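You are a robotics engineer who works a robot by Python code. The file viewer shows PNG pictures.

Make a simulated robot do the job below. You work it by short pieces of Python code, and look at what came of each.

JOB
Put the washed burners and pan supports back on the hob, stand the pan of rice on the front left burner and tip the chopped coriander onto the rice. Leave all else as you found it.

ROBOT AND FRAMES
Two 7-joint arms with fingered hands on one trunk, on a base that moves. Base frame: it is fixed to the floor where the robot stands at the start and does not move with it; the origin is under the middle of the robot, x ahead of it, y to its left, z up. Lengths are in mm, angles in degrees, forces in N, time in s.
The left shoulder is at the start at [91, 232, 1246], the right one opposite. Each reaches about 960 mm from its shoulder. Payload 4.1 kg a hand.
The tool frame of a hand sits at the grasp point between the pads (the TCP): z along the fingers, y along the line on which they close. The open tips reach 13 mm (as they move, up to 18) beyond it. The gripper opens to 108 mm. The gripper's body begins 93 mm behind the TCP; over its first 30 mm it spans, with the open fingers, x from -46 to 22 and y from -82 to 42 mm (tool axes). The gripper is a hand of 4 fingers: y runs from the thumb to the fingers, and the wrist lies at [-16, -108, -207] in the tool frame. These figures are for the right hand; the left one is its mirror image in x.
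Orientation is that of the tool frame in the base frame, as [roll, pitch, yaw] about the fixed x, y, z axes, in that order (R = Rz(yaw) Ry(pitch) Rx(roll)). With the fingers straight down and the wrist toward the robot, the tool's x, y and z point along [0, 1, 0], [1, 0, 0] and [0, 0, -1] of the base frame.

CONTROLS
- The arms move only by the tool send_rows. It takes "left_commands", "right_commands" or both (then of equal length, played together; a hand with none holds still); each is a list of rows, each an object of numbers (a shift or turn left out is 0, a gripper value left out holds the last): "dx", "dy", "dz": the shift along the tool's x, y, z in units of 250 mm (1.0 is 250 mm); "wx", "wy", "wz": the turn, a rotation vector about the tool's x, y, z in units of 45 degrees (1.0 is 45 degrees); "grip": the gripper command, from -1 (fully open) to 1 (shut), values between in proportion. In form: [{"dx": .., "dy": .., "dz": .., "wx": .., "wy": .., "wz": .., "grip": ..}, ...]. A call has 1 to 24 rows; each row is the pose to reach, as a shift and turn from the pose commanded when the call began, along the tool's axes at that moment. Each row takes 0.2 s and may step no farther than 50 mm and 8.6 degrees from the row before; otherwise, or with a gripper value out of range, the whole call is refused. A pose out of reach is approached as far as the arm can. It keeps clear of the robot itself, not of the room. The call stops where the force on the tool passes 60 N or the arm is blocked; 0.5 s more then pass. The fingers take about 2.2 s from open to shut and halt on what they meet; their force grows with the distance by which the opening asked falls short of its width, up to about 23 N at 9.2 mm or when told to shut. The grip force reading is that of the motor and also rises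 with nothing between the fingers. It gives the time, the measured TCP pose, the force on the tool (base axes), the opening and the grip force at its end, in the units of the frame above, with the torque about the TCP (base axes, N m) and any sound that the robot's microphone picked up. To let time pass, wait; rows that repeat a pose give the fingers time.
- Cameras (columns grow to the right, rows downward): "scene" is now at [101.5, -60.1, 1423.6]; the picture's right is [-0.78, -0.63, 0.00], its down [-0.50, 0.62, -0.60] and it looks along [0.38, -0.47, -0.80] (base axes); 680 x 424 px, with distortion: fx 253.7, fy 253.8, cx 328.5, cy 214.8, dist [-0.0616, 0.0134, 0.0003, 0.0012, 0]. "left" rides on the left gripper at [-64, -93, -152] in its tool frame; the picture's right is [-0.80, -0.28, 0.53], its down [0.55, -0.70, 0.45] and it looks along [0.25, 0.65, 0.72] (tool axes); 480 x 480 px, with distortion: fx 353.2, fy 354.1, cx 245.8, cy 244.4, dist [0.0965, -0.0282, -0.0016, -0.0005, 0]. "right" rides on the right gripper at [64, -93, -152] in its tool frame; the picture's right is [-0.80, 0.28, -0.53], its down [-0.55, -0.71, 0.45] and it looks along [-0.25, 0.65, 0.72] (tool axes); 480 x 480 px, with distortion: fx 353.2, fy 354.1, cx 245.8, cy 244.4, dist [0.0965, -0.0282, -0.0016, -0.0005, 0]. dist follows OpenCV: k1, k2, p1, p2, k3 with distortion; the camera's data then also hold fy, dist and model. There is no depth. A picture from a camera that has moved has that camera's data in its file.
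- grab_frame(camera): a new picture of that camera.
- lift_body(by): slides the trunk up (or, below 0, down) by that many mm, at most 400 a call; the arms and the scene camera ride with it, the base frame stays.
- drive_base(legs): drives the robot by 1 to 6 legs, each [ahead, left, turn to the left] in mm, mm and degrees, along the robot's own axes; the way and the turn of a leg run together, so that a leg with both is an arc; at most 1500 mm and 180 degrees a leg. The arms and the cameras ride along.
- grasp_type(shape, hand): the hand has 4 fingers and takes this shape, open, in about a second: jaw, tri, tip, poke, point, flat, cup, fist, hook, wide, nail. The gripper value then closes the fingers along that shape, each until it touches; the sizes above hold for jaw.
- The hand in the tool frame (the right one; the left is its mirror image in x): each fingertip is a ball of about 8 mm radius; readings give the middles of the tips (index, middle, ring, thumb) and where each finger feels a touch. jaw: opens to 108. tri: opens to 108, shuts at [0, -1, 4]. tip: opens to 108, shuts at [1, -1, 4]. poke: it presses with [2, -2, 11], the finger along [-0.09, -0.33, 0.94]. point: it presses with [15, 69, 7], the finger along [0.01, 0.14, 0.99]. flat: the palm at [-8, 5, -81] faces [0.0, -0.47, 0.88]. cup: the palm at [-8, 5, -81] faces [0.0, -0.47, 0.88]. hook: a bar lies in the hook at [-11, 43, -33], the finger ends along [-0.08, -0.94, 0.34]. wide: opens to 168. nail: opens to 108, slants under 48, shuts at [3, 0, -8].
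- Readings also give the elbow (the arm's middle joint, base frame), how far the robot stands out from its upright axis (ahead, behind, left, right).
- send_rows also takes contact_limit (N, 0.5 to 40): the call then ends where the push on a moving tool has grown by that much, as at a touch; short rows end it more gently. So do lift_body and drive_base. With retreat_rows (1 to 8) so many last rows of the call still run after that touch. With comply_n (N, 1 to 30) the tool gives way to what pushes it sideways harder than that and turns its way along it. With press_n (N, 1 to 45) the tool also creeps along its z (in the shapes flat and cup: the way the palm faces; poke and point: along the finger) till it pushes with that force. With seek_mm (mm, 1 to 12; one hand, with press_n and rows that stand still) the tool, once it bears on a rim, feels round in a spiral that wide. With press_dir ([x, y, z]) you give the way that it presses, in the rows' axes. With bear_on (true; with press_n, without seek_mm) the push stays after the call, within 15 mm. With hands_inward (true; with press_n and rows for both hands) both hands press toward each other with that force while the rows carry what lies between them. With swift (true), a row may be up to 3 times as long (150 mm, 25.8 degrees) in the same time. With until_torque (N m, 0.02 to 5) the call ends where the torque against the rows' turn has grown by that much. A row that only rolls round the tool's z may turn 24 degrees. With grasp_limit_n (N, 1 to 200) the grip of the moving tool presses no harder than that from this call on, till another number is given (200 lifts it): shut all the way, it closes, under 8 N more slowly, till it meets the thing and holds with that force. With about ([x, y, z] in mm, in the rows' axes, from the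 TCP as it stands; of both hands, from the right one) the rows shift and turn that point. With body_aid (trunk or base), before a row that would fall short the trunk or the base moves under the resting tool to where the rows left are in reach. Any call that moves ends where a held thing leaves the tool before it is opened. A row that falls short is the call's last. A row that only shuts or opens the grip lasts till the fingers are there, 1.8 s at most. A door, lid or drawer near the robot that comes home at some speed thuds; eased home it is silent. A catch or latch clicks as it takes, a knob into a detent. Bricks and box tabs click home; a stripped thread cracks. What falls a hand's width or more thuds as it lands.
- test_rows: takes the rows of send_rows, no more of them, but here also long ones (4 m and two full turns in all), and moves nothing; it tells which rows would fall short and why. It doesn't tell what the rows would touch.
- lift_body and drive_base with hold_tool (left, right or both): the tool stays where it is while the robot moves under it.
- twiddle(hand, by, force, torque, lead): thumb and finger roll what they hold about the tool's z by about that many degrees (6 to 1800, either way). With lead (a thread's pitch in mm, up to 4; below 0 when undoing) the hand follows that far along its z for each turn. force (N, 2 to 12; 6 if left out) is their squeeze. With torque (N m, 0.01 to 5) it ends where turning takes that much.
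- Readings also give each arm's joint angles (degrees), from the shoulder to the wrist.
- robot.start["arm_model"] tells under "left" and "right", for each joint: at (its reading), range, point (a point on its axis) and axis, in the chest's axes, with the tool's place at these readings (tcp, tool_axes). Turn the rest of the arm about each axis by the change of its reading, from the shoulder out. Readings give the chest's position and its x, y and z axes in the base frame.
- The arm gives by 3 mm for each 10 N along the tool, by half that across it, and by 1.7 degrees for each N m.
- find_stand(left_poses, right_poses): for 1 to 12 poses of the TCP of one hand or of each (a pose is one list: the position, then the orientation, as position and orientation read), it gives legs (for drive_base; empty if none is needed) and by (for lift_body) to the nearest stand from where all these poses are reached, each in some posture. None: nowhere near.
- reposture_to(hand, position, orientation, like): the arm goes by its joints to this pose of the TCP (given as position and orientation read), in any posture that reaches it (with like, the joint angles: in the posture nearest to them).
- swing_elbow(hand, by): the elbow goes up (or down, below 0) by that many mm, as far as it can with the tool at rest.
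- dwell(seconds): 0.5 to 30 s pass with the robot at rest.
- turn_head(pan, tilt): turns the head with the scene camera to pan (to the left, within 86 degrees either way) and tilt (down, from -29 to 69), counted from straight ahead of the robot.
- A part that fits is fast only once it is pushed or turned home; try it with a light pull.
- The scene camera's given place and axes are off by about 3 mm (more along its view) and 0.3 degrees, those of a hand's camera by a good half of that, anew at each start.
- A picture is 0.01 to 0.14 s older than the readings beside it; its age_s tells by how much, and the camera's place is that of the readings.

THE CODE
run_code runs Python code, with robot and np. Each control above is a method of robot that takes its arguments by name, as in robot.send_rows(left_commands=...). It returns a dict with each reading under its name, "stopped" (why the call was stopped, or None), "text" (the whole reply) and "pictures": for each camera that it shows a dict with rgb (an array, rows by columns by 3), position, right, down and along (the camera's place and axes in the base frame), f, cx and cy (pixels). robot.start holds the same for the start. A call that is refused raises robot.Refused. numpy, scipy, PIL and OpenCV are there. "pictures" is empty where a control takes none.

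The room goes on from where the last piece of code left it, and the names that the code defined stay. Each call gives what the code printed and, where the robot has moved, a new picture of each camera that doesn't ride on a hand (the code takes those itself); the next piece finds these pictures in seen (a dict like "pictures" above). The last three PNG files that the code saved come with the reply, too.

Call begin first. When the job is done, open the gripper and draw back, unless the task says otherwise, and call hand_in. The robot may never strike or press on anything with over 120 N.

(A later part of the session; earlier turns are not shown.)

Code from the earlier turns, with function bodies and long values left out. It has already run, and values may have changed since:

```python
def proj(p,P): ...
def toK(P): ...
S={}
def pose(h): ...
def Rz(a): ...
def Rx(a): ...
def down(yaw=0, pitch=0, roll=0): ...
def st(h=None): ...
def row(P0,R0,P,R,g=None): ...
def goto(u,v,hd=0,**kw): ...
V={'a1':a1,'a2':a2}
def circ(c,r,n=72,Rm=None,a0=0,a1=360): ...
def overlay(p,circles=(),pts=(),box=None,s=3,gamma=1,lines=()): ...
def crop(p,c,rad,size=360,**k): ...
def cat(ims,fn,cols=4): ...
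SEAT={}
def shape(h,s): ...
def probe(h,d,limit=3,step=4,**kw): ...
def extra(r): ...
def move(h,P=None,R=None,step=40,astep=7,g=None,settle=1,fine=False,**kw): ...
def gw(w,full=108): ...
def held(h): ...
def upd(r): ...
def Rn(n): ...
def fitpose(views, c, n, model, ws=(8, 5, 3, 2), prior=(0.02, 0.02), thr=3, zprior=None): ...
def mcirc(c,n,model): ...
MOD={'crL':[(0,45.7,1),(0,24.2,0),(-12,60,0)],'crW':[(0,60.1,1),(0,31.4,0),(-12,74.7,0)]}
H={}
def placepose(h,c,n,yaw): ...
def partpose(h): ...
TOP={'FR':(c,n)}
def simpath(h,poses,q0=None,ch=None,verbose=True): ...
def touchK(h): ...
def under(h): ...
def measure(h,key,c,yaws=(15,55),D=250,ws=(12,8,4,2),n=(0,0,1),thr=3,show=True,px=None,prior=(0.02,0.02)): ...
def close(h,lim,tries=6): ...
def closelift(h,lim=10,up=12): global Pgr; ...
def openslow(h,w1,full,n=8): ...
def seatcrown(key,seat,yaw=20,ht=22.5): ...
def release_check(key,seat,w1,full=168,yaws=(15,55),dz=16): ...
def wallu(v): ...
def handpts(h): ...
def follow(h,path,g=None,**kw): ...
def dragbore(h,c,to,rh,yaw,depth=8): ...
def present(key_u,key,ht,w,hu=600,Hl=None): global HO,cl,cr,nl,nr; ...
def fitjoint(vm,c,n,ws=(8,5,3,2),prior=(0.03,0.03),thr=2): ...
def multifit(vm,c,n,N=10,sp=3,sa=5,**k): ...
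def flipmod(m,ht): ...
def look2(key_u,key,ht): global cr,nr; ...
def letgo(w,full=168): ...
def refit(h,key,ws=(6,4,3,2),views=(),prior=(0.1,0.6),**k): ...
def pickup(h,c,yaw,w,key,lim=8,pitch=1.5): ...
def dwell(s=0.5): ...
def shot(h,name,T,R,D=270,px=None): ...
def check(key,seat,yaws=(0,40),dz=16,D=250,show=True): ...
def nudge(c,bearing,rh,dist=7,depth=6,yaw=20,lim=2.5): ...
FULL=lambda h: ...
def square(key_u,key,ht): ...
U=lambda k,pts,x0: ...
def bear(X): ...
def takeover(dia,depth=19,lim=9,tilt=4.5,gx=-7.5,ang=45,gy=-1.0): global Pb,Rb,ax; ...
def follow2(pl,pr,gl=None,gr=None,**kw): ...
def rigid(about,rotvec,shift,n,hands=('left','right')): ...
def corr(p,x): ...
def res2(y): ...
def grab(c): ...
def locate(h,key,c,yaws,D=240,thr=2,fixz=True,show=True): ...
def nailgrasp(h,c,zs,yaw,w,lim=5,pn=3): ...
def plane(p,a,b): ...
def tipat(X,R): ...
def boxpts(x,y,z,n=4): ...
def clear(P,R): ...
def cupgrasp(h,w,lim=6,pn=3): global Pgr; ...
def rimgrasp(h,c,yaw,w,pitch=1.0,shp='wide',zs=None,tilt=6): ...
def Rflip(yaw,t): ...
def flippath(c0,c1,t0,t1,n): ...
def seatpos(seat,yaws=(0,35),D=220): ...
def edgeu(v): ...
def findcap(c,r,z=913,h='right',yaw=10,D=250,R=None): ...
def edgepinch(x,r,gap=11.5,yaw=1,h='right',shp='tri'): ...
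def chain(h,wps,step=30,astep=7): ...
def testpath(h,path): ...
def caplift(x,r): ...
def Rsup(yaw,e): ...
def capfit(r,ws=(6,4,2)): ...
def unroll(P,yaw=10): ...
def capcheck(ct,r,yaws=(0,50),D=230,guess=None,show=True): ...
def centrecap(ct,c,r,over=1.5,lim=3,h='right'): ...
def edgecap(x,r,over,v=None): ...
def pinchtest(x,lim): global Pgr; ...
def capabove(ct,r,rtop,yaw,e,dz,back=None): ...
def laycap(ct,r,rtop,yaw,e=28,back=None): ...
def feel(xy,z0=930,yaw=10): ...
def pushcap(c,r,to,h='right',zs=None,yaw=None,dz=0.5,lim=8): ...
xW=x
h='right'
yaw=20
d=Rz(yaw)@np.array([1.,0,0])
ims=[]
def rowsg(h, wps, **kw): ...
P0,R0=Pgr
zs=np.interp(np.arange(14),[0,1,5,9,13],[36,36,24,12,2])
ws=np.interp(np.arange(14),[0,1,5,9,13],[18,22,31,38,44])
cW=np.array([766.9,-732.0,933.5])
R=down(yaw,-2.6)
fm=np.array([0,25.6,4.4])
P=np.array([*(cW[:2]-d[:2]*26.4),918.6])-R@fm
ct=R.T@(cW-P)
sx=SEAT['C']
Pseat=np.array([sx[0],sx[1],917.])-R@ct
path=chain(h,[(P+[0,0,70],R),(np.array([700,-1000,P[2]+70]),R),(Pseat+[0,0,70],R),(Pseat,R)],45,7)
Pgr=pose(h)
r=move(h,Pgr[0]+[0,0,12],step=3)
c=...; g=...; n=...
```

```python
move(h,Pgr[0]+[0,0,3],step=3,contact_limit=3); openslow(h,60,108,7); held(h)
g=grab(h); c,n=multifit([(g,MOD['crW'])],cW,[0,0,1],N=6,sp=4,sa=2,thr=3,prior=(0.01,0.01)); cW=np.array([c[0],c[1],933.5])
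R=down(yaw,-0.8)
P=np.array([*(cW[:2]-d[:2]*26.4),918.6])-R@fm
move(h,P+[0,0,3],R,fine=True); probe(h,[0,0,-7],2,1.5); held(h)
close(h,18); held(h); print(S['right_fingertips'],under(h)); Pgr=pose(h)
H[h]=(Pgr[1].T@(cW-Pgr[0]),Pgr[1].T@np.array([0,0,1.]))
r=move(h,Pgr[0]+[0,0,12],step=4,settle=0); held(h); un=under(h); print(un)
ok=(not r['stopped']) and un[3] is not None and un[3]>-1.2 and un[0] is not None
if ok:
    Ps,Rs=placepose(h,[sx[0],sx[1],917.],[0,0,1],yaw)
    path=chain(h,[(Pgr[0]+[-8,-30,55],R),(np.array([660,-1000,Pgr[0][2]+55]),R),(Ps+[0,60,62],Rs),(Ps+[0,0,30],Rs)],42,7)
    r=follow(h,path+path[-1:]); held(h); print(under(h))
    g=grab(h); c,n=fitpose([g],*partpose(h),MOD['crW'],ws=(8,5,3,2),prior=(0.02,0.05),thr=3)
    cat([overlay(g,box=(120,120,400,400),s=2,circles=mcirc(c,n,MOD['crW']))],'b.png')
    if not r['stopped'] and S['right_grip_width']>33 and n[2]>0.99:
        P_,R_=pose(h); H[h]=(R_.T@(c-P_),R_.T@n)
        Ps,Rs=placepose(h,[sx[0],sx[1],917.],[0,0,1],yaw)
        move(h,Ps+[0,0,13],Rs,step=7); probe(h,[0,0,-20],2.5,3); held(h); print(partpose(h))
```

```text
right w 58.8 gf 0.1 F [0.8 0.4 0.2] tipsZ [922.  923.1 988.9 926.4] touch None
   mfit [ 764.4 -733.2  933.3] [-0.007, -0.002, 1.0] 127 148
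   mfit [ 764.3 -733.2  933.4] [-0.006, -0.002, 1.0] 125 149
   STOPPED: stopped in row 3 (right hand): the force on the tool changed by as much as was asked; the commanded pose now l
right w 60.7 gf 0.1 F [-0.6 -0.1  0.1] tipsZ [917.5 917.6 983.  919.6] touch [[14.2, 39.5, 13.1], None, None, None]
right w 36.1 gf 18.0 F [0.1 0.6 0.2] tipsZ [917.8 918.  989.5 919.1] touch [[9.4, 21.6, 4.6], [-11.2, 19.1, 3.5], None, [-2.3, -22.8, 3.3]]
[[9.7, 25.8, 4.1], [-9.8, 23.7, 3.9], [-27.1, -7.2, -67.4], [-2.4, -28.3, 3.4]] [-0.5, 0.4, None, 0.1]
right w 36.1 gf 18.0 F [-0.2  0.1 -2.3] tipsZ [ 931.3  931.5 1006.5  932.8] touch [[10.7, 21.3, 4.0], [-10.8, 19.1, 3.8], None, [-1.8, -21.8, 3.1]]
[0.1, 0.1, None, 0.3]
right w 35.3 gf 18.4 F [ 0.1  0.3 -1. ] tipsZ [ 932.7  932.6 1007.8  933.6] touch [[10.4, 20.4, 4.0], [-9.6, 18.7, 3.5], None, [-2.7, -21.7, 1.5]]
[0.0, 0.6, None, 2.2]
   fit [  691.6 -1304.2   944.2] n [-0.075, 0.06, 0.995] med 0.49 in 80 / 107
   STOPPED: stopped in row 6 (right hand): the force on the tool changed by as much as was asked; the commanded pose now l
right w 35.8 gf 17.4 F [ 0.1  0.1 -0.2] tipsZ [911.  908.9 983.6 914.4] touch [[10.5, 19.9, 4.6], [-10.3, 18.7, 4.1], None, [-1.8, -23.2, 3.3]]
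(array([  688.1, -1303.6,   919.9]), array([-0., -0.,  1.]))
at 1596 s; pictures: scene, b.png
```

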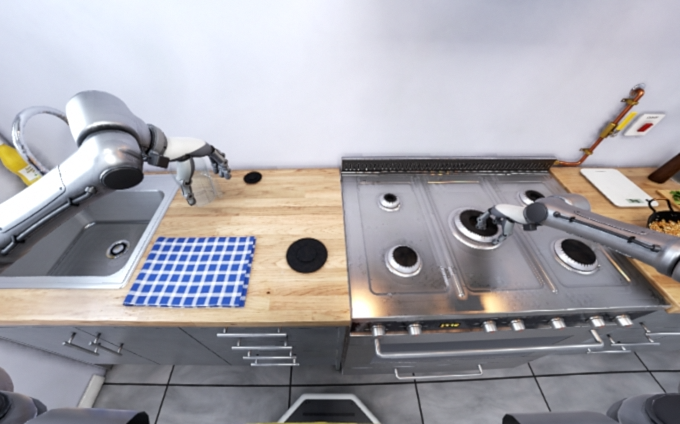

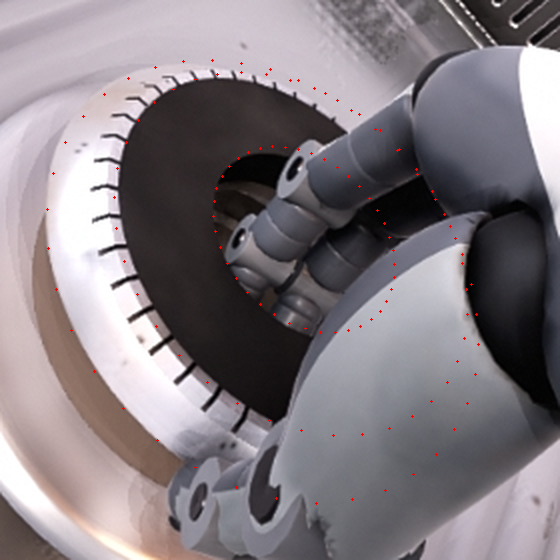

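```python
openslow(h,58,108,8); held(h)
move(h,pose(h)[0]+[0,0,50],step=12)
c,n=check('crW','C',yaws=(0,35),D=290)
```

```text
right w 57.3 gf 0.0 F [-0.1 -0.6 -0.7] tipsZ [910.5 908.3 972.9 914.1] touch None
   mfit [  686.2 -1302.8   923. ] [0.061, -0.05, 0.997] 260 425
   mfit [  686.2 -1302.7   923.1] [0.061, -0.047, 0.997] 260 414
offset [-2.7  0.9 20.7] tilt 4.5 bearing -40.0
at 1603 s; pictures: scene, a.png
```

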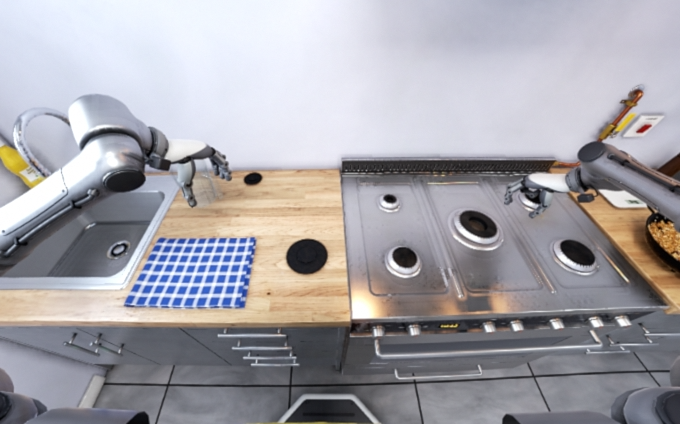

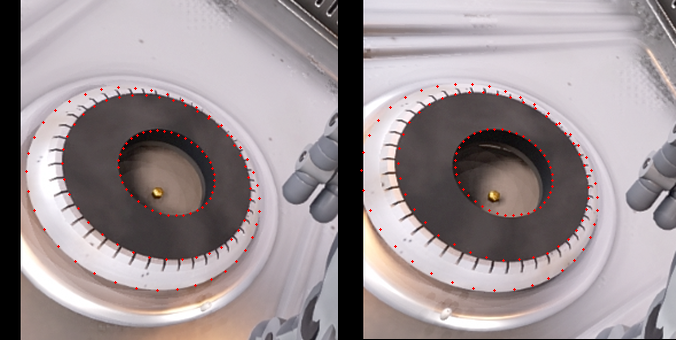

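```python
nudge(c,-40,31.4,dist=7,depth=6,yaw=10,lim=3)
c,n=check('crW','C',yaws=(0,35),D=290)
```

```text
STOPPED: stopped in row 21 (right hand): the force on the tool changed by as much as was asked; the commanded pose now 
right w 0.0 gf 0.0 F [-2.3  2.3  1.9] tipsZ [917.8 968.4 975.9 961.9] touch [[-2.9, 5.2, 4.4], None, None, None]
tip rel [ 18.7 -18.   -5.2]
   mfit [  688.4 -1303.2   918.8] [-0.006, -0.005, 1.0] 385 479
   mfit [  688.4 -1303.2   918.8] [-0.006, -0.005, 1.0] 385 478
offset [-0.5  0.5 16.5] tilt 0.4 bearing -136.0
at 1622 s; pictures: scene, a.png
```

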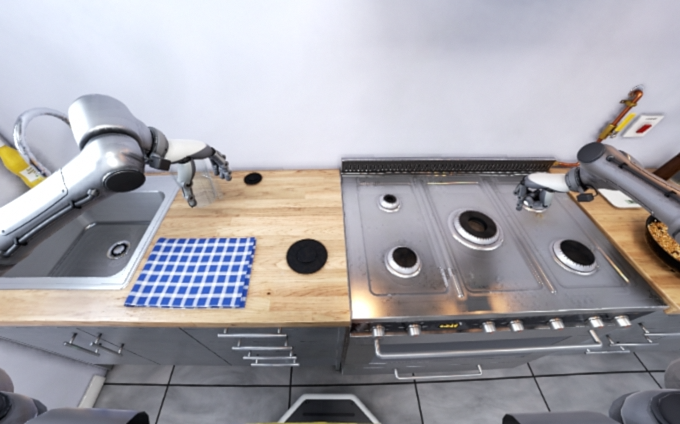

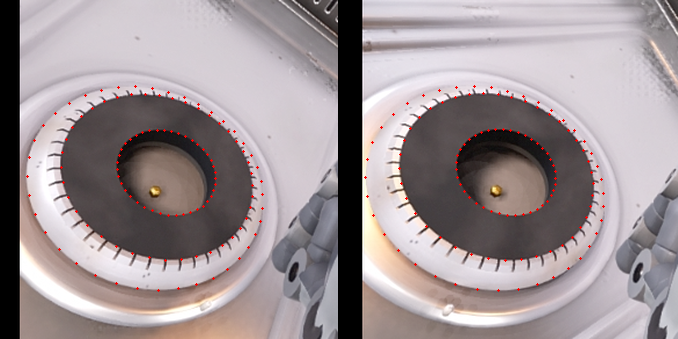

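```python
move('right',[560,-1100,1040],down(10,5))
goto(-200,-614); shape('right','tri'); st()
xW=findcap(xW,64.0,D=270); rW=xW[3]
xW=edgecap(xW,64.0,34,v=-730)
cat([crop(V['cap'],xW[:3],110,400,circles=[xW],lines=[[[edgeu(v),v,910] for v in (-850,-600)]])],'a.png')
```

```text
left P [ 363.2 -345.4 1180.6] z [-0.0, 0.0, -1.0] y [0.9, -0.43, -0.0] F [-0.6 -0.3 -0.3] w 89.0 gf 0.1 q [34, 66, -22, 134, 62, -81, 37] elb [56, -53, 1250]
right P [ 346.2 -917.5 1040.3] z [0.09, 0.01, -1.0] y [0.98, 0.17, 0.09] F [-0.8  0.2  0.3] w 104.9 gf 0.0 q [21, 71, -44, 133, 26, -62, 61] elb [-13, -1203, 1238]
base [-198.1 -617.2   -0.2] chest z 1360.2 out [642.0, 289.0, 643.0, 662.0] t 1628.9
cap [ 567.6 -732.2  913.    64.1] 0.02 90
   STOPPED: stopped in row 8 (right hand): the force on the tool changed by as much as was asked; the commanded pose now l
finger z [918.9 917.9]
right w 100.3 gf 0.1 F [0.6 1.2 1.9] tipsZ [917.8 918.4 988.2 931. ] touch [[7.9, 52.9, 7.2], [-12.0, 58.6, 11.8], None, None]
cap [ 409.6 -729.6  913.    63.9] 0.1 90
overhang 23.664195041488995
   STOPPED: stopped in row 7 (right hand): the force on the tool changed by as much as was asked; the commanded pose now l
finger z [919.  918.4]
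right w 100.4 gf 0.1 F [1.7 1.3 1.8] tipsZ [918.  917.9 989.3 931.8] touch [[8.3, 51.8, 8.1], [-10.3, 57.2, 11.5], None, None]
cap [ 402.  -729.5  913.    64.1] 0.13 90
overhang 31.19392092571917
at 1659 s; pictures: scene, a.png
```

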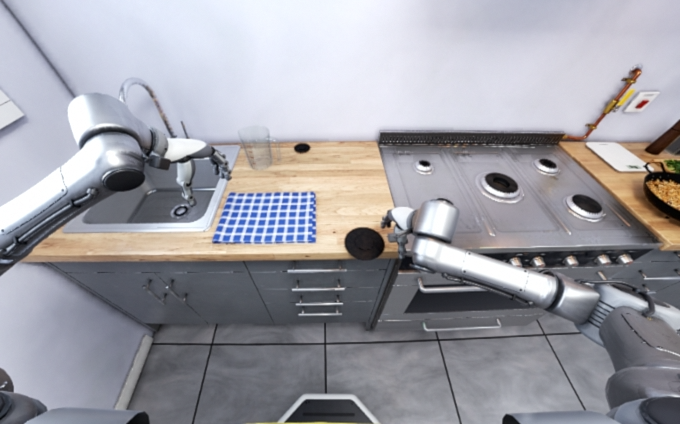

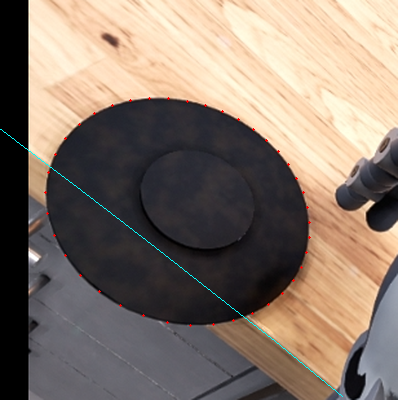

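```python
r_=edgepinch(xW,64.0)
ok=(not r_['stopped']) and pinchtest(xW,23); print(ok)
```

```text
right P [ 310.1 -728.7  912.5] z [1.0, 0.02, 0.0] y [-0.0, 0.01, 1.0] F [ 0.3 -0.   0.9] w 28.6 gf 0.2 q [13, 24, -67, 64, -114, -91, 143] elb [-26, -978, 1011]
tips rel [[ -9.3   7.5  23.5]
 [-10.5 -11.2  24.8]
 [-73.5 -29.3  -6.4]
 [-11.9  -2.2 -21.3]]
right w 28.6 gf 0.0 F [-0.1  0.5 -0.3] tipsZ [933.5 934.8 903.6 888.7] touch None
right w 1.2 gf 22.7 F [-0.5 -1.6  3.2] tipsZ [918.3 918.3 905.7 903. ] touch [[12.2, 2.3, 4.8], [-15.8, 1.0, 3.1], None, [1.2, -3.5, 3.6]]
[ 0.2  0.  -2.2] 1.1 23.4 [[4.4, 0.3, 4.0], [-10.5, -0.1, 2.8], None, [1.0, -4.9, 2.9]]
[ 0.1  0.3 -2. ] 1.1 23.5 [[3.2, 0.8, 4.3], [-9.1, 0.2, 3.4], None, [1.2, -4.8, 4.1]]
True
at 1677 s; pictures: scene, a.png
```

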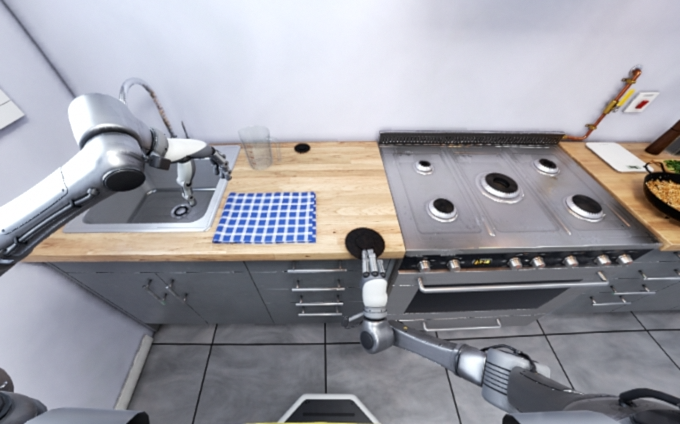

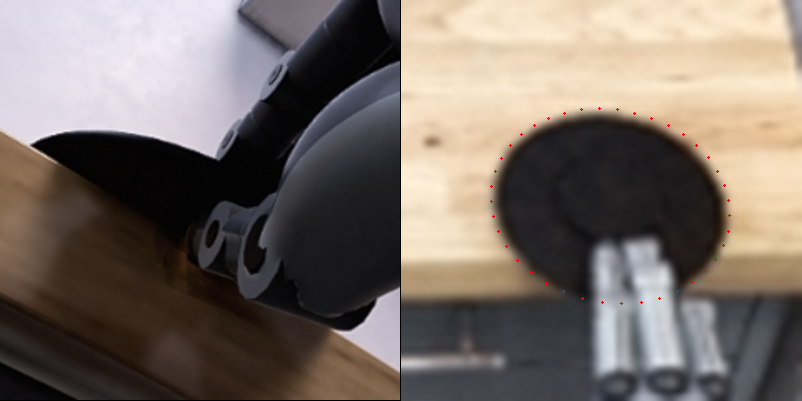

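```python
P,R=pose('right')
r_=move('right',P+[0,0,20],step=5)
H['right']=(Pgr[1].T@(np.array([xW[0],xW[1],912.])-Pgr[0]),np.array([0,-1.,0]))
ims=[]
for i in range(2):
    dwell(1.5); print(toK(S['right_mean force']),S['right_grip_width'],S['right_grip_force'],S['right_touch'])
    g=grab('right'); c,n=partpose('right'); ims.append(overlay(g,s=1.6,box=(60,170,360,430),circles=[(*c,64,Rn(n))],gamma=0.6))
cat(ims,'a.png')
```

```text
[ 0.1  0.1 -2.4] 0.8 22.9 [[11.2, 2.0, 4.0], [-10.3, 2.8, 2.6], None, [1.2, -3.2, 3.5]]
[-0.2  0.3 -2.3] 0.0 23.2 [[11.4, 2.1, 4.8], [-6.5, 2.0, 3.4], None, [1.6, -4.6, 2.6]]
at 1681 s; pictures: scene, a.png
```

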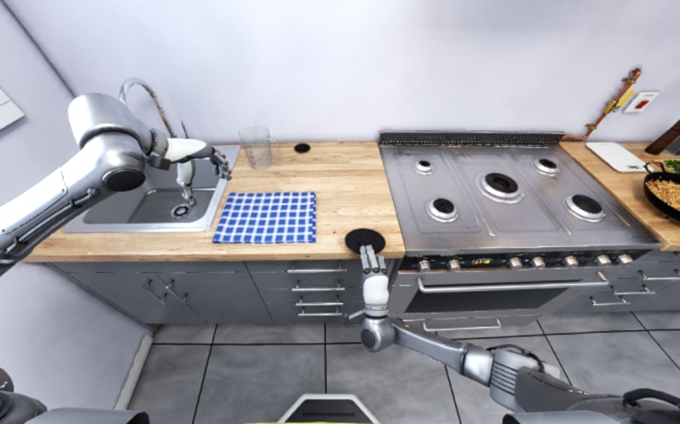

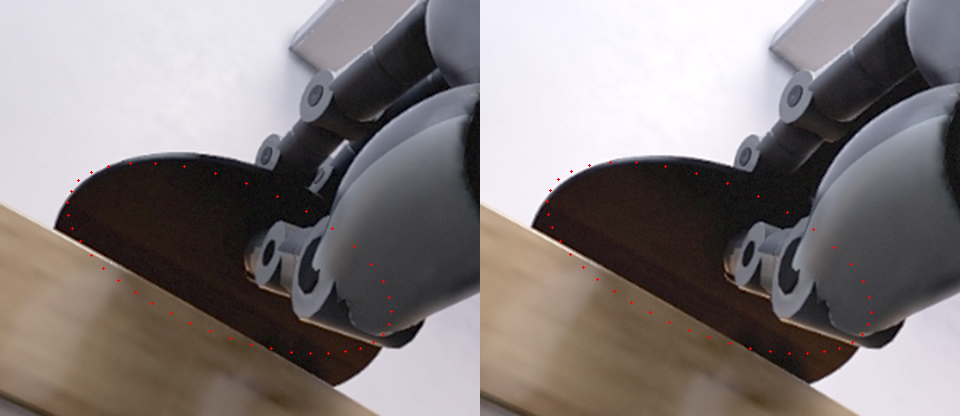

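```python
print([ (j['range']) for j in robot.start['arm_model']['right']['joints']] if 'joints' in robot.start['arm_model']['right'] else robot.start['arm_model']['right'].keys())
st('right')
P,R=pose('right'); far=np.array([xW[0]+64-3,xW[1],910.])
arc=[(far+108*np.array([-np.cos(np.radians(t)),0,np.sin(np.radians(t))]),down(1,90-th)) for t,th in zip(np.linspace(18,80,14),np.linspace(5,80,14))]
for pit,rl in ((10,10),(15,20),(20,25)):
    wps=arc+[([470,-725,1035],down(3,pit)),([480,-720,1035],down(5,pit)@Rz(-90)),([490,-715,1035],down(5,rl)@Rz(-179.5))]
    path=chain('right',wps,20,8); print(pit,len(path))
    simpath('right',path[::3]+[path[-1]])
```

```text
dict_keys(['at', 'range', 'point', 'axis', 'slides', 'tcp', 'tool_axes'])
right P [ 354.1 -730.8  939.5] z [1.0, 0.02, -0.0] y [0.0, 0.01, 1.0] F [ 0.5  0.2 -2.5] w 0.0 gf 23.2 q [16, 25, -66, 66, -111, -87, 142] elb [0, -986, 1020]
10 40
   right min margin 33 bad 0 [16, 27, -66, 71, -107, -82, 139] elb [-2, -994, 1024]
   right min margin 41 bad 0 [13, 32, -62, 90, -90, -65, 121] elb [-21, -1027, 1034]
   right min margin 40 bad 0 [11, 30, -55, 104, -63, -56, 94] elb [-31, -1021, 1028]
   right min margin 31 bad 0 [17, 28, -50, 113, -32, -65, 69] elb [9, -1006, 1034]
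   right min margin 29 bad 0 [27, 27, -46, 114, -5, -80, 58] elb [75, -991, 1061]
   right min margin 32 bad 0 [35, 27, -43, 109, 8, -83, 54] elb [121, -983, 1091]
   right min margin 34 bad 0 [38, 36, -46, 110, 24, -68, 38] elb [129, -1032, 1129]
   right min margin 34 bad 0 [44, 44, -51, 108, 45, -56, 15] elb [148, -1063, 1181]
   right min margin 38 bad 0 [53, 47, -57, 102, 71, -50, -16] elb [175, -1069, 1234]
   right min margin 46 bad 0 [60, 45, -58, 92, 93, -59, -49] elb [203, -1046, 1262]
   right min margin 42 bad 0 [65, 39, -58, 80, 102, -73, -75] elb [228, -1006, 1273]
   right min margin 28 bad 0 [70, 33, -61, 69, 106, -87, -96] elb [250, -959, 1289]
   right min margin 19 bad 0 [76, 28, -68, 60, 107, -96, -117] elb [266, -911, 1309]
   right min margin 14 bad 0 [81, 23, -77, 56, 106, -101, -136] elb [273, -872, 1327]
   right min margin 14 bad 0 [81, 23, -78, 56, 107, -101, -136] elb [274, -871, 1331]
15 40
   right min margin 33 bad 0 [16, 27, -66, 71, -107, -82, 139] elb [-2, -994, 1024]
   right min margin 41 bad 0 [13, 32, -62, 90, -90, -65, 121] elb [-21, -1027, 1034]
   right min margin 40 bad 0 [11, 30, -55, 104, -63, -56, 94] elb [-31, -1021, 1028]
   right min margin 31 bad 0 [17, 28, -50, 113, -32, -65, 69] elb [9, -1006, 1034]
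   right min margin 29 bad 0 [27, 27, -46, 114, -5, -80, 58] elb [75, -991, 1061]
   right min margin 34 bad 0 [32, 27, -44, 110, 1, -79, 56] elb [107, -986, 1081]
   right min margin 33 bad 0 [36, 37, -48, 111, 17, -65, 40] elb [118, -1038, 1122]
   right min margin 33 bad 0 [43, 45, -54, 110, 37, -51, 18] elb [140, -1073, 1180]
   right min margin 36 bad 0 [54, 50, -62, 105, 65, -43, -12] elb [170, -1082, 1247]
   right min margin 43 bad 0 [63, 49, -66, 97, 92, -49, -48] elb [200, -1061, 1285]
   right min margin 51 bad 0 [66, 44, -64, 88, 101, -64, -73] elb [222, -1026, 1291]
   right min margin 38 bad 0 [70, 38, -66, 80, 103, -77, -93] elb [242, -988, 1300]
   right min margin 29 bad 0 [75, 34, -71, 75, 102, -86, -111] elb [258, -951, 1315]
   right min margin 24 bad 0 [80, 31, -78, 73, 100, -91, -127] elb [268, -921, 1334]
   right min margin 25 bad 0 [80, 31, -79, 73, 101, -90, -128] elb [268, -921, 1339]
20 40
   right min margin 33 bad 0 [16, 27, -66, 71, -107, -82, 139] elb [-2, -994, 1024]
   right min margin 41 bad 0 [13, 32, -62, 90, -90, -65, 121] elb [-21, -1027, 1034]
   right min margin 40 bad 0 [11, 30, -55, 104, -63, -56, 94] elb [-31, -1021, 1028]
   right min margin 31 bad 0 [17, 28, -50, 113, -32, -65, 69] elb [9, -1006, 1034]
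   right min margin 29 bad 0 [27, 27, -46, 114, -5, -80, 58] elb [75, -991, 1061]
   right min margin 34 bad 0 [30, 27, -45, 110, -5, -75, 57] elb [93, -989, 1072]
   right min margin 32 bad 0 [34, 37, -49, 112, 10, -61, 42] elb [107, -1043, 1116]
   right min margin 32 bad 0 [42, 47, -57, 111, 29, -47, 23] elb [132, -1081, 1180]
   right min margin 35 bad 0 [56, 53, -69, 108, 56, -35, -5] elb [167, -1092, 1261]
   right min margin 39 bad 0 [68, 53, -77, 101, 90, -37, -45] elb [201, -1071, 1321]
   right min margin 47 bad 0 [70, 48, -74, 93, 101, -53, -72] elb [221, -1040, 1321]
   right min margin 47 bad 0 [73, 42, -72, 86, 103, -68, -92] elb [239, -1004, 1320]
   right min margin 36 bad 0 [76, 37, -75, 82, 101, -79, -108] elb [254, -969, 1328]
   right min margin 29 bad 0 [80, 33, -81, 80, 98, -86, -124] elb [265, -939, 1342]
   right min margin 30 bad 0 [80, 34, -81, 80, 98, -85, -124] elb [265, -939, 1345]
at 1681 s; pictures: none, as the robot has not moved
```

```python
path=chain('right',arc[:-1]+[([445,-728,1030],down(2,12))],15,6)
print(testpath('right',path))
r_=follow('right',path+[path[-1]]); held('right')
dwell(1.5); print(toK(S['right_mean force']),S['right_grip_width'],S['right_grip_force'],S['right_touch'])
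g=grab('right'); c,n=partpose('right'); 
cat([overlay(g,s=1.6,box=(60,130,380,430),circles=[(*c,64,Rn(n))],gamma=0.6),crop(grab('scene'),c,150,480,circles=[(*c,64,Rn(n))])],'a.png')
```

```text
True
right w 0.7 gf 22.7 F [-0.  -0.4 -3.7] tipsZ [1025.6 1026.1 1097.7 1025.1] touch [[12.4, 1.7, 3.5], [-10.7, 2.2, 3.4], None, [1.1, -3.5, 3.4]]
[-0.1 -0.1 -3.4] 0.0 22.8 [[9.7, 1.3, 4.1], [-6.9, 1.7, 3.5], None, [-0.3, -4.2, 3.0]]
at 1686 s; pictures: scene, a.png
```

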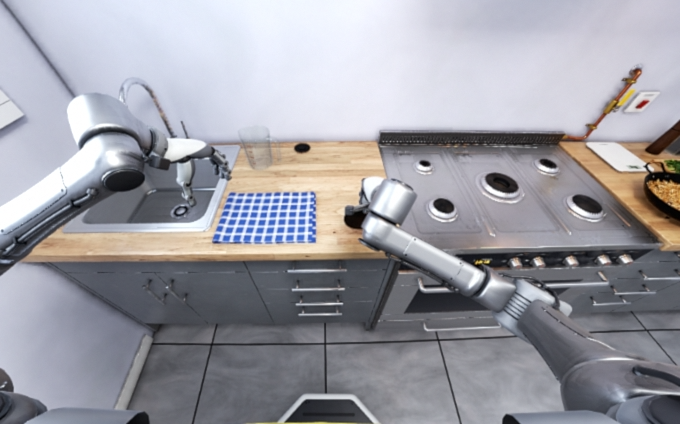

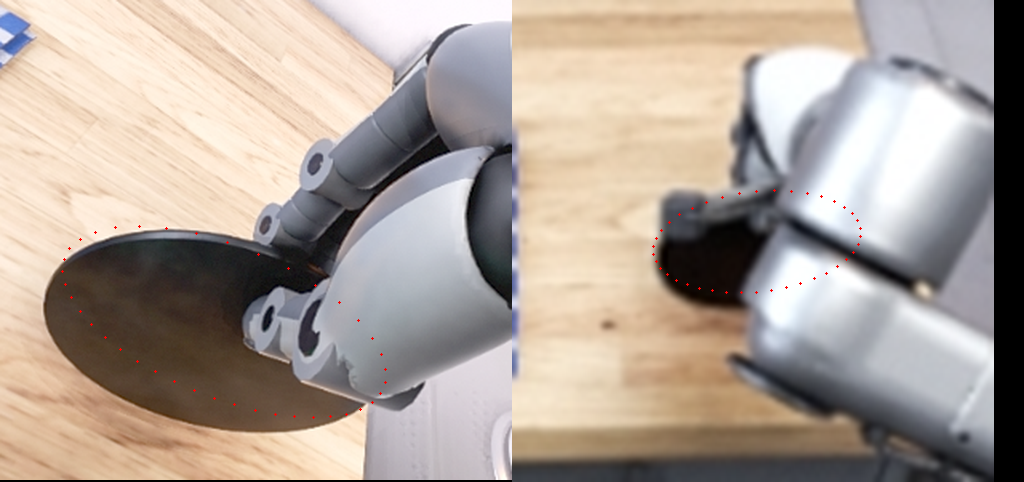

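```python
path=chain('right',[([470,-725,1038],down(3,13)),([480,-720,1038],down(5,13)@Rz(-90)),([490,-715,1036],down(5,20)@Rz(-179.5))],20,7)
if testpath('right',path):
    r_=follow('right',path+[path[-1]]); held('right'); st('right')
dwell(1); print(toK(S['right_mean force']))
def capswing(r,L0,show=True):
    # cap pivots about the pinch (tool [0,0,3.5]); fit swing angle a (about tool x), in-plane angle b and centre distance L
    g=grab('right'); P,R=pose('right'); best=None
    res=[]
    for a in np.arange(-35,36,7.):
        Ra=Rx(a); c=P+R@(np.array([0,-1,3.5])+Ra@np.array([0,0,L0])); n=R@Ra@np.array([0,-1.,0])
        res.append((a,c,n))
    return g,res
g,res=capswing(64,43.5)
cat([overlay(g,s=1.0,box=(40,120,380,450),circles=[(*c,64,Rn(n))],gamma=0.6) for a,c,n in res[3:11]],'a.png'); print([a for a,c,n in res[3:11]])
```

```text
right hand would fall short: row 15 (row 15: the arm would meet the robot's body; short by 0.0 mm and 81.0 degrees; another posture of the arm reaches the last pose; with body_aid the robot looks for a place from which the rows are in reach)
right fingertips at the last pose, as now bent (base frame): [[705.0, -518.0, 1030.0], [
[-0.   0.  -3.3]
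[np.float64(-14.0), np.float64(-7.0), np.float64(0.0), np.float64(7.0), np.float64(14.0), np.float64(21.0), np.float64(28.0), np.float64(35.0)]
at 1687 s; pictures: scene, a.png
```

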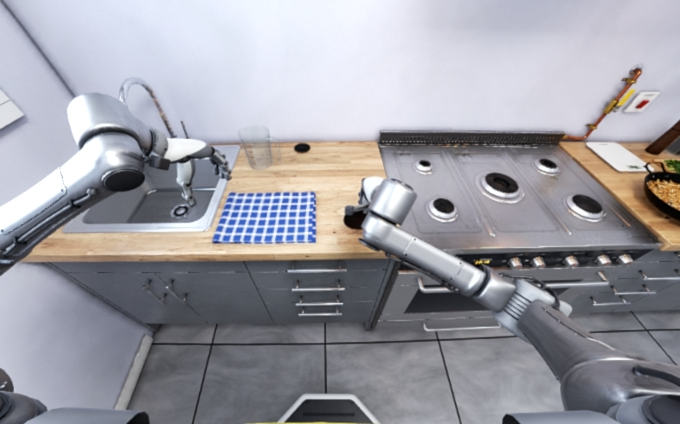

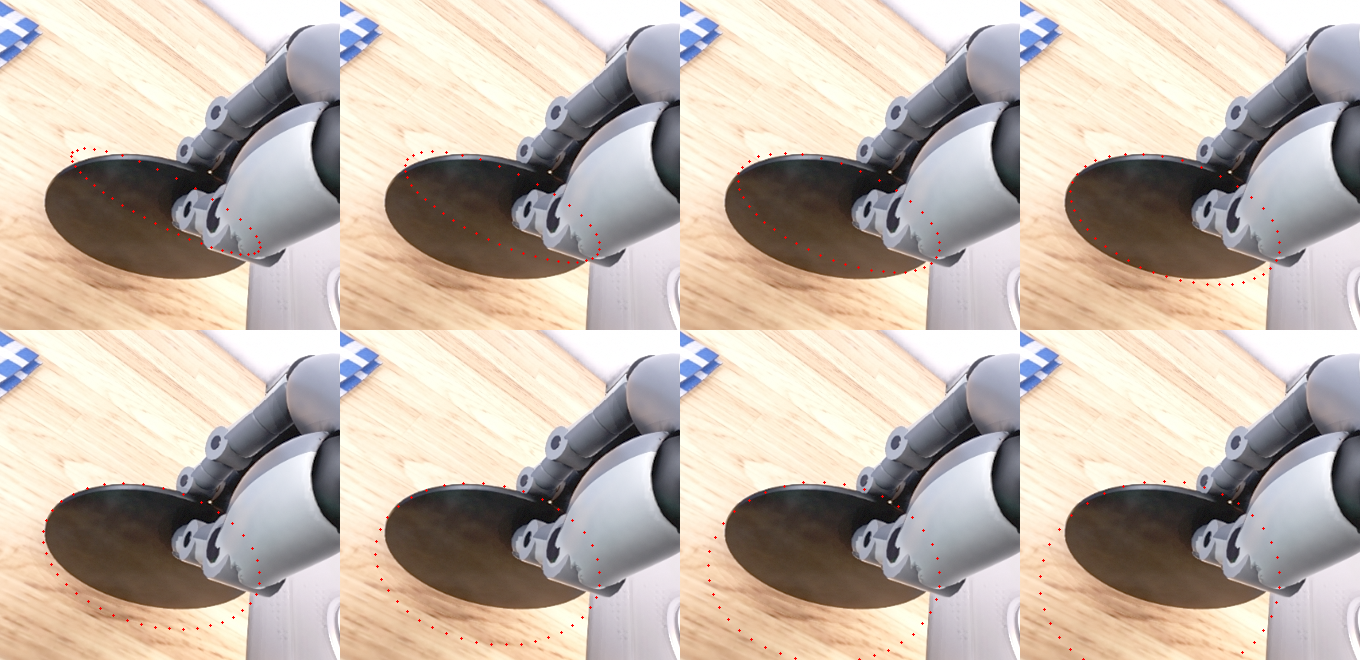

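```python
for pit,rl in ((13,25),(13,30),(15,35),(18,40)):
    path=chain('right',[([470,-725,1038],down(3,13)),([480,-720,1038],down(5,pit)@Rz(-90)),([490,-715,1036],down(5,rl)@Rz(-179.5))],20,7)
    print(pit,rl,len(path),testpath('right',path))
```

```text
right hand would fall short: row 15 (row 15: the arm would meet the robot's body; short by 0.0 mm and 76.0 degrees; another posture of the arm reaches the last pose; with body_aid the robot looks for a place from which the rows are in reach)
right fingertips at the last pose, as now bent (base frame): [[708.0, -521.0, 1032.0], [
13 25 29 False
right hand would fall short: row 15 (row 15: the arm would meet the robot's body; short by 0.0 mm and 71.0 degrees; another posture of the arm reaches the last pose; with body_aid the robot looks for a place from which the rows are in reach)
right fingertips at the last pose, as now bent (base frame): [[708.0, -520.0, 1031.0], [
13 30 29 False
right hand would fall short: row 15 (row 15: the arm would meet the robot's body; short by 0.0 mm and 63.0 degrees; another posture of the arm reaches the last pose; with body_aid the robot looks for a place from which the rows are in reach)
right fingertips at the last pose, as now bent (base frame): [[708.0, -520.0, 1031.0], [
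15 35 30 False
right hand would fall short: row 15 (row 15: the arm would meet the robot's body; short by 0.0 mm and 54.0 degrees; another posture of the arm reaches the last pose; with body_aid the robot looks for a place from which the rows are in reach)
right fingertips at the last pose, as now bent (base frame): [[709.0, -520.0, 1031.0], [
18 40 30 False
at 1687 s; pictures: scene
```

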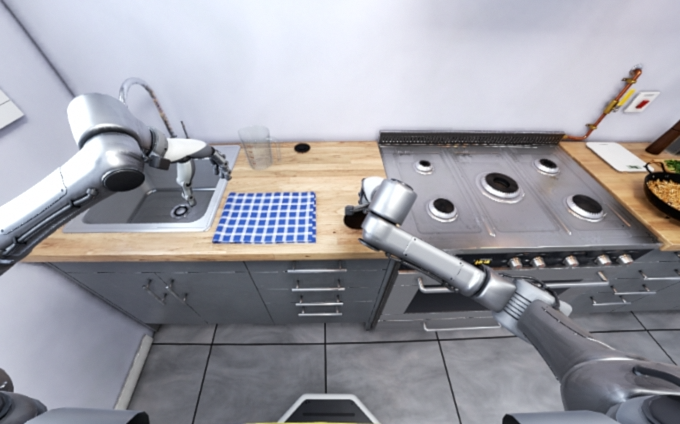

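```python
path=chain('right',[([470,-725,1038],down(3,13)),([480,-720,1038],down(5,13)@Rz(-90))],20,7)
if testpath('right',path):
    r_=follow('right',path+[path[-1]]); held('right')
    path=chain('right',[([490,-715,1036],down(5,22)@Rz(-179.5))],20,7)
    if testpath('right',path):
        r_=follow('right',path+[path[-1]]); held('right')
st('right'); dwell(1); print(toK(S['right_mean force']))
g,res=capswing(64,43.5)
cat([overlay(g,s=1.0,box=(40,120,380,450),circles=[(*c,64,Rn(n))],gamma=0.6) for a,c,n in res[1:9]],'a.png'); print([a for a,c,n in res[1:9]])
```

```text
right w 0.5 gf 23.0 F [ 0.2 -1.1 -2.7] tipsZ [1032.  1036.6 1113.7 1036.7] touch [[11.3, 0.6, 3.9], [-11.3, 0.6, 2.4], None, [0.9, -5.2, 3.2]]
right w 0.8 gf 22.8 F [ 0.7 -0.2 -2.9] tipsZ [1032.9 1029.9 1104.4 1037.3] touch [[13.1, -2.1, 3.6], [-11.4, 1.1, 4.7], None, [0.7, -5.9, 2.3]]
right P [ 488.8 -713.3 1035.8] z [0.37, 0.04, -0.93] y [-0.93, -0.07, -0.37] F [ 0.7 -0.2 -2.9] w 0.8 gf 22.8 q [77, 31, -74, 78, 95, -92, -125] elb [262, -937, 1324]
[ 0.2  0.  -3.1]
[np.float64(-28.0), np.float64(-21.0), np.float64(-14.0), np.float64(-7.0), np.float64(0.0), np.float64(7.0), np.float64(14.0), np.float64(21.0)]
at 1696 s; pictures: scene, a.png
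```

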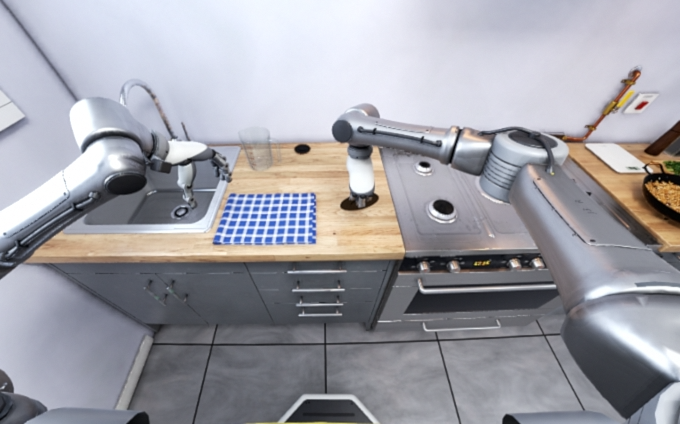

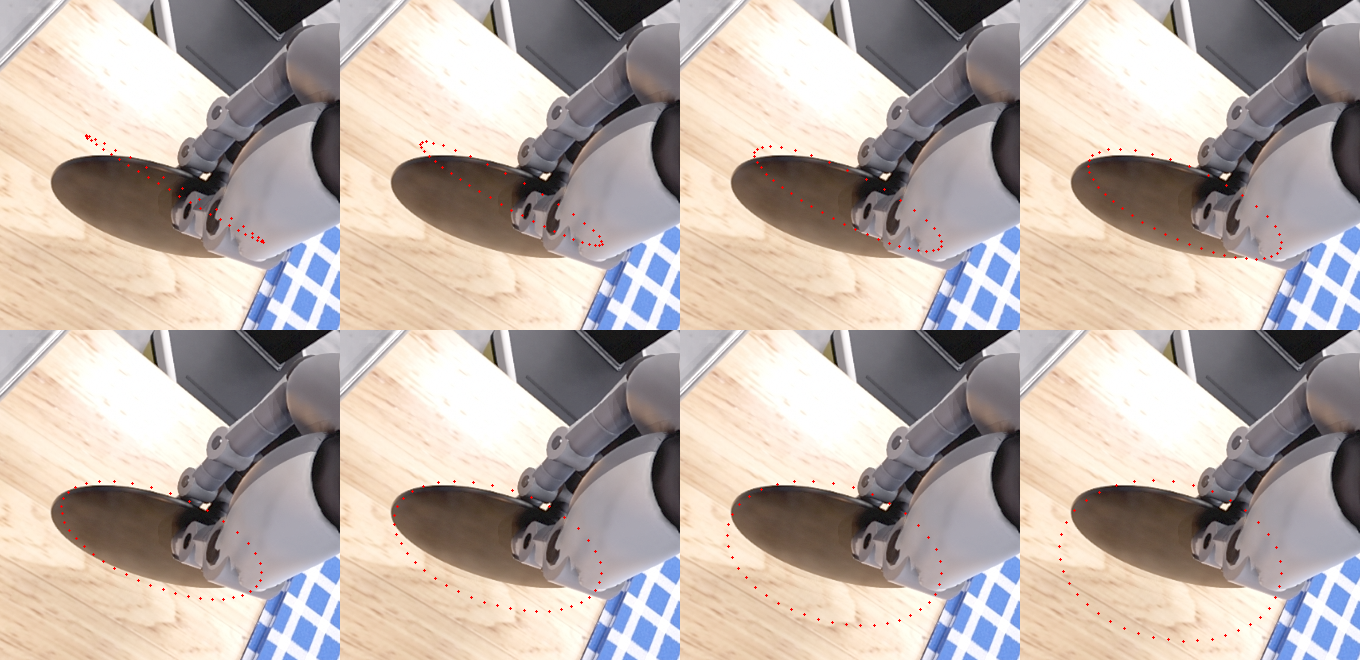

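```python
from scipy.optimize import least_squares
def edgepts(g,c,n,r,w=14,N=90,thr=6):
    # dark disc on brighter ground: strongest dark->bright step along image normals
    import cv2
    from scipy.ndimage import map_coordinates,gaussian_filter
    G=gaussian_filter(g['rgb'].astype(float).mean(2),0.8)
    C=circ(c,r,N,Rn(n)); uv=proj(g,C); cen=proj(g,c)[0]; out=[]
    for i in range(len(uv)):
        t=uv[(i+1)%len(uv)]-uv[i-1]; nn=np.array([t[1],-t[0]]); nn/=np.linalg.norm(nn)+1e-9
        if nn@(uv[i]-cen)<0: nn=-nn
        s=np.arange(-w,w+.01,.25); X=uv[i]+s[:,None]*nn; v=map_coordinates(G,[X[:,1],X[:,0]],order=1)
        dv=np.gradient(v)*4; k=dv.argmax()
        if dv[k]>thr and v[min(k+12,len(v)-1)]>150 and v[max(k-12,0)]<140 and X[k,0]<235: out.append(X[k])
    return np.array(out)
def capplane(r,x0,show=True,g=None):
    g=grab('right') if g is None else g; P,R=pose('right')
    def mk(x):
        Ra=Rz(x[3])@Rx(x[0]); return P+R@(np.array([0,-3.0,3.5])+Ra@np.array([x[1],0,x[2]])),R@Ra@np.array([0,-1.,0])
    x=np.array(x0,float)
    for w in (14,8,4):
        E=edgepts(g,*mk(x),r,w)
        def f(x):
            c,n=mk(x); uv=proj(g,circ(c,r,720,Rn(n))); dd=np.linalg.norm(E[:,None]-uv[None],axis=2).min(1)
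            return np.r_[dd,0.15*x[3]]
        s=least_squares(f,x,loss='soft_l1',diff_step=1e-2,x_scale=1); x=s.x
    c,n=mk(x); print('swing,xoff,L,roll',x,'n',len(E),'med',np.median(np.abs(s.fun)).round(2))
    if show: cat([overlay(g,s=1.8,box=(40,170,360,430),circles=[(*c,r,Rn(n))],gamma=0.6)],'a.png')
    return x,c,n
xs,c,n=capplane(64,[-3,6,47,0.5],g=g)
ctW=TOP['C'][0].copy(); print(ctW)
```

```text
swing,xoff,L,roll [-1.1  3.6 38.2 -6.1] n 54 med 0.27
[  688.4 -1303.2   918.8]
at 1696 s; pictures: a.png
```

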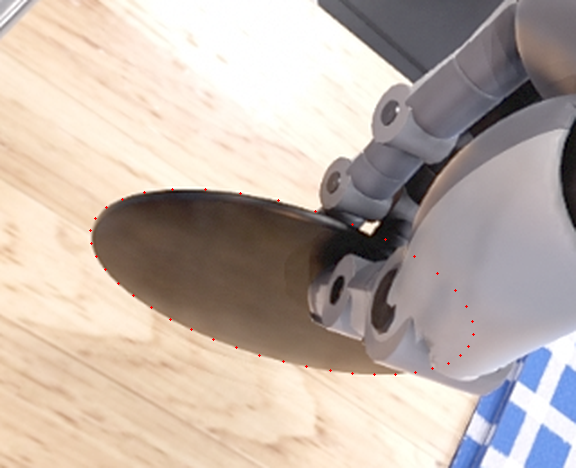

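```python
H['right']=(np.array([3.0,-1.0,45.5]),np.array([0,-1.,0]))
move('right',[505,-730,1068],Rsup(6,64),step=15)
goto(-120,-1075); st(); held('right')
yw=8
wps=[capabove(ctW,64,60,yw,62,35)]+[capabove(ctW,64,60,yw,62,8)]+[capabove(ctW,64,60,yw,e,0) for e in (62,50,40,28)]
path=chain('right',wps,25,6); print(testpath('right',path)); simpath('right',wps)
```

```text
left P [ 443.9 -800.5 1180.3] z [-0.0, -0.0, -1.0] y [0.9, -0.43, -0.0] F [ 0.4 -0.4 -0.6] w 89.0 gf 0.0 q [33, 66, -23, 134, 61, -80, 37] elb [132, -507, 1255]
right P [  583.1 -1188.6  1069.2] z [0.44, 0.04, -0.9] y [-0.89, -0.09, -0.44] F [-0.9  0.7 -3.1] w 0.4 gf 22.6 q [78, 35, -73, 82, 93, -92, -125] elb [334, -1412, 1342]
base [ -119.5 -1067.8    -0.4] chest z 1365.2 out [761.0, 289.0, 645.0, 409.0] t 1700.3
right w 0.4 gf 22.6 F [-0.9  0.7 -3.1] tipsZ [1062.3 1063.  1135.7 1072.2] touch [[6.8, 1.2, 5.2], [-10.1, 0.3, 3.6], None, [1.3, -4.9, 1.8]]
True
   right min margin 15 bad 0 [80, 30, -78, 46, 94, -89, -157] elb [348, -1372, 1340]
   right min margin 13 bad 0 [78, 28, -78, 43, 93, -87, -159] elb [348, -1362, 1324]
   right min margin 13 bad 0 [77, 27, -78, 42, 92, -87, -159] elb [347, -1358, 1319]
   right min margin 30 bad 0 [72, 41, -80, 73, 84, -73, -142] elb [318, -1456, 1317]
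   right min margin 42 bad 0 [68, 47, -83, 86, 71, -62, -130] elb [294, -1498, 1309]
   right min margin 49 bad 0 [62, 51, -86, 95, 50, -52, -116] elb [267, -1528, 1284]
at 1700 s; pictures: scene
```

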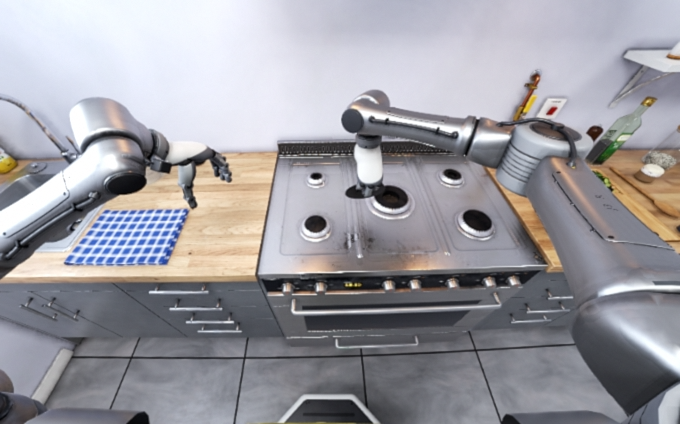

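```python
goto(-75,-1075)
P,R=capabove(ctW,64,60,yw,60,25); move('right',P,R,step=20,fine=True); dwell(0.6); held('right')
g=grab('right'); sc=grab('scene')
c,n=fitpose([g],ctW,[0,0,1],MOD['crW'][:2],ws=(8,5,3),thr=3,prior=(0.01,20),zprior=20)
c2,n2=fitpose([sc],ctW,[0,0,1],MOD['crW'][:2],ws=(3,2),thr=3,prior=(0.01,20),zprior=20)
cp,n_=partpose('right')
cat([overlay(g,s=1,circles=mcirc(ctW,[0,0,1],MOD['crW'])+[(*cp,64,Rn(n_))],gamma=0.7),crop(sc,ctW+[0,0,30],150,480,circles=mcirc(ctW,[0,0,1],MOD['crW'])+[(*cp,64,Rn(n_))])],'a.png')
```

```text
right w 0.4 gf 22.8 F [ 0.4  0.1 -4. ] tipsZ [1031.4 1032.1 1103.7 1042.6] touch [[9.5, 1.1, 4.7], [-8.2, 1.1, 3.8], None, [0.1, -3.5, 2.3]]
   fit [  687.6 -1304.5   918.8] n [-0.0, -0.0, 1.0] med 0.2 in 84 / 96
   fit [  691.3 -1303.2   918.8] n [-0.0, 0.0, 1.0] med 1.03 in 58 / 143
at 1706 s; pictures: scene, a.png
```

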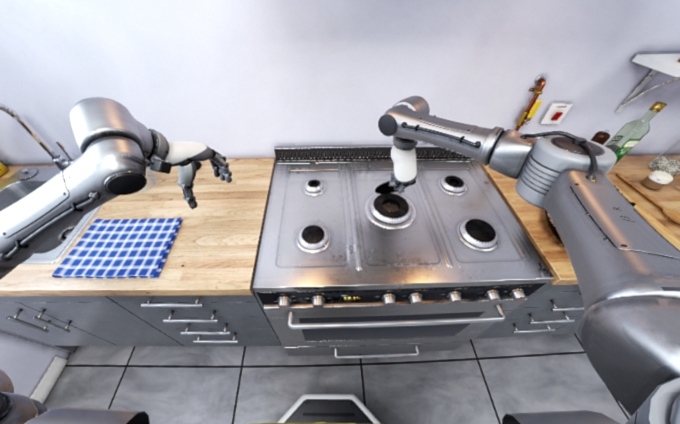

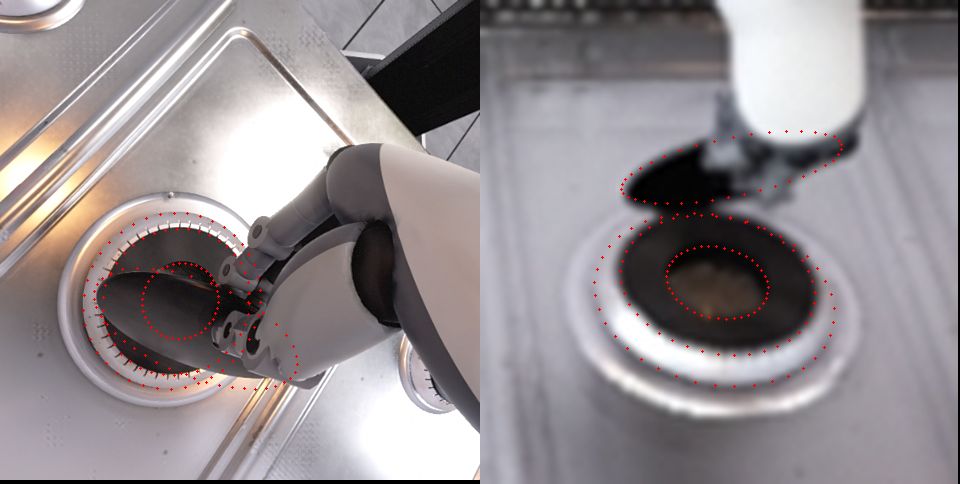

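```python
ctW=np.array([688.0,-1303.8,918.8])
P,R=capabove(ctW,64,60,yw,60,12,back=11); move('right',P,R,step=8,fine=True)
r_=probe('right',[0,0,-20],2,2); held('right'); z_t=pose('right')[0][2]-P[2]+12; print('touch at dz',z_t)
ims=[overlay(grab('right'),s=1,gamma=0.7)]
if r_['stopped']:
    wps=[capabove(ctW,64,60,yw,e,dz,back=b) for e,dz,b in zip(np.linspace(57,28,12),np.linspace(min(z_t,3),0,12),np.linspace(13,20,12))]
    r_=follow('right',wps+wps[-1:],contact_limit=7); held('right')
    ims.append(overlay(grab('right'),s=1,gamma=0.7,circles=[(*partpose('right')[0],64,Rn(partpose('right')[1]))]))
ims.append(crop(grab('scene'),ctW+[0,0,20],130,480,circles=[(*partpose('right')[0],64,Rn(partpose('right')[1]))]))
cat(ims,'a.png')
```

```text
STOPPED: stopped in row 8 (right hand): the force on the tool changed by as much as was asked; the commanded pose now l
right w 1.7 gf 23.0 F [-0.2 -0.7 -2.8] tipsZ [1006.  1007.5 1078.8 1017.7] touch [[9.8, 1.1, 4.9], [-10.8, 0.7, 3.8], None, [0.7, -4.5, 2.1]]
touch at dz -0.029781714396108327
right w 1.0 gf 23.6 F [-0.5 -0.  -1.6] tipsZ [ 964.3  963.6 1009.2  978.9] touch [[7.9, 1.8, 4.6], [-8.9, 0.5, 4.3], None, [0.6, -3.8, 2.3]]
at 1713 s; pictures: scene, a.png
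```

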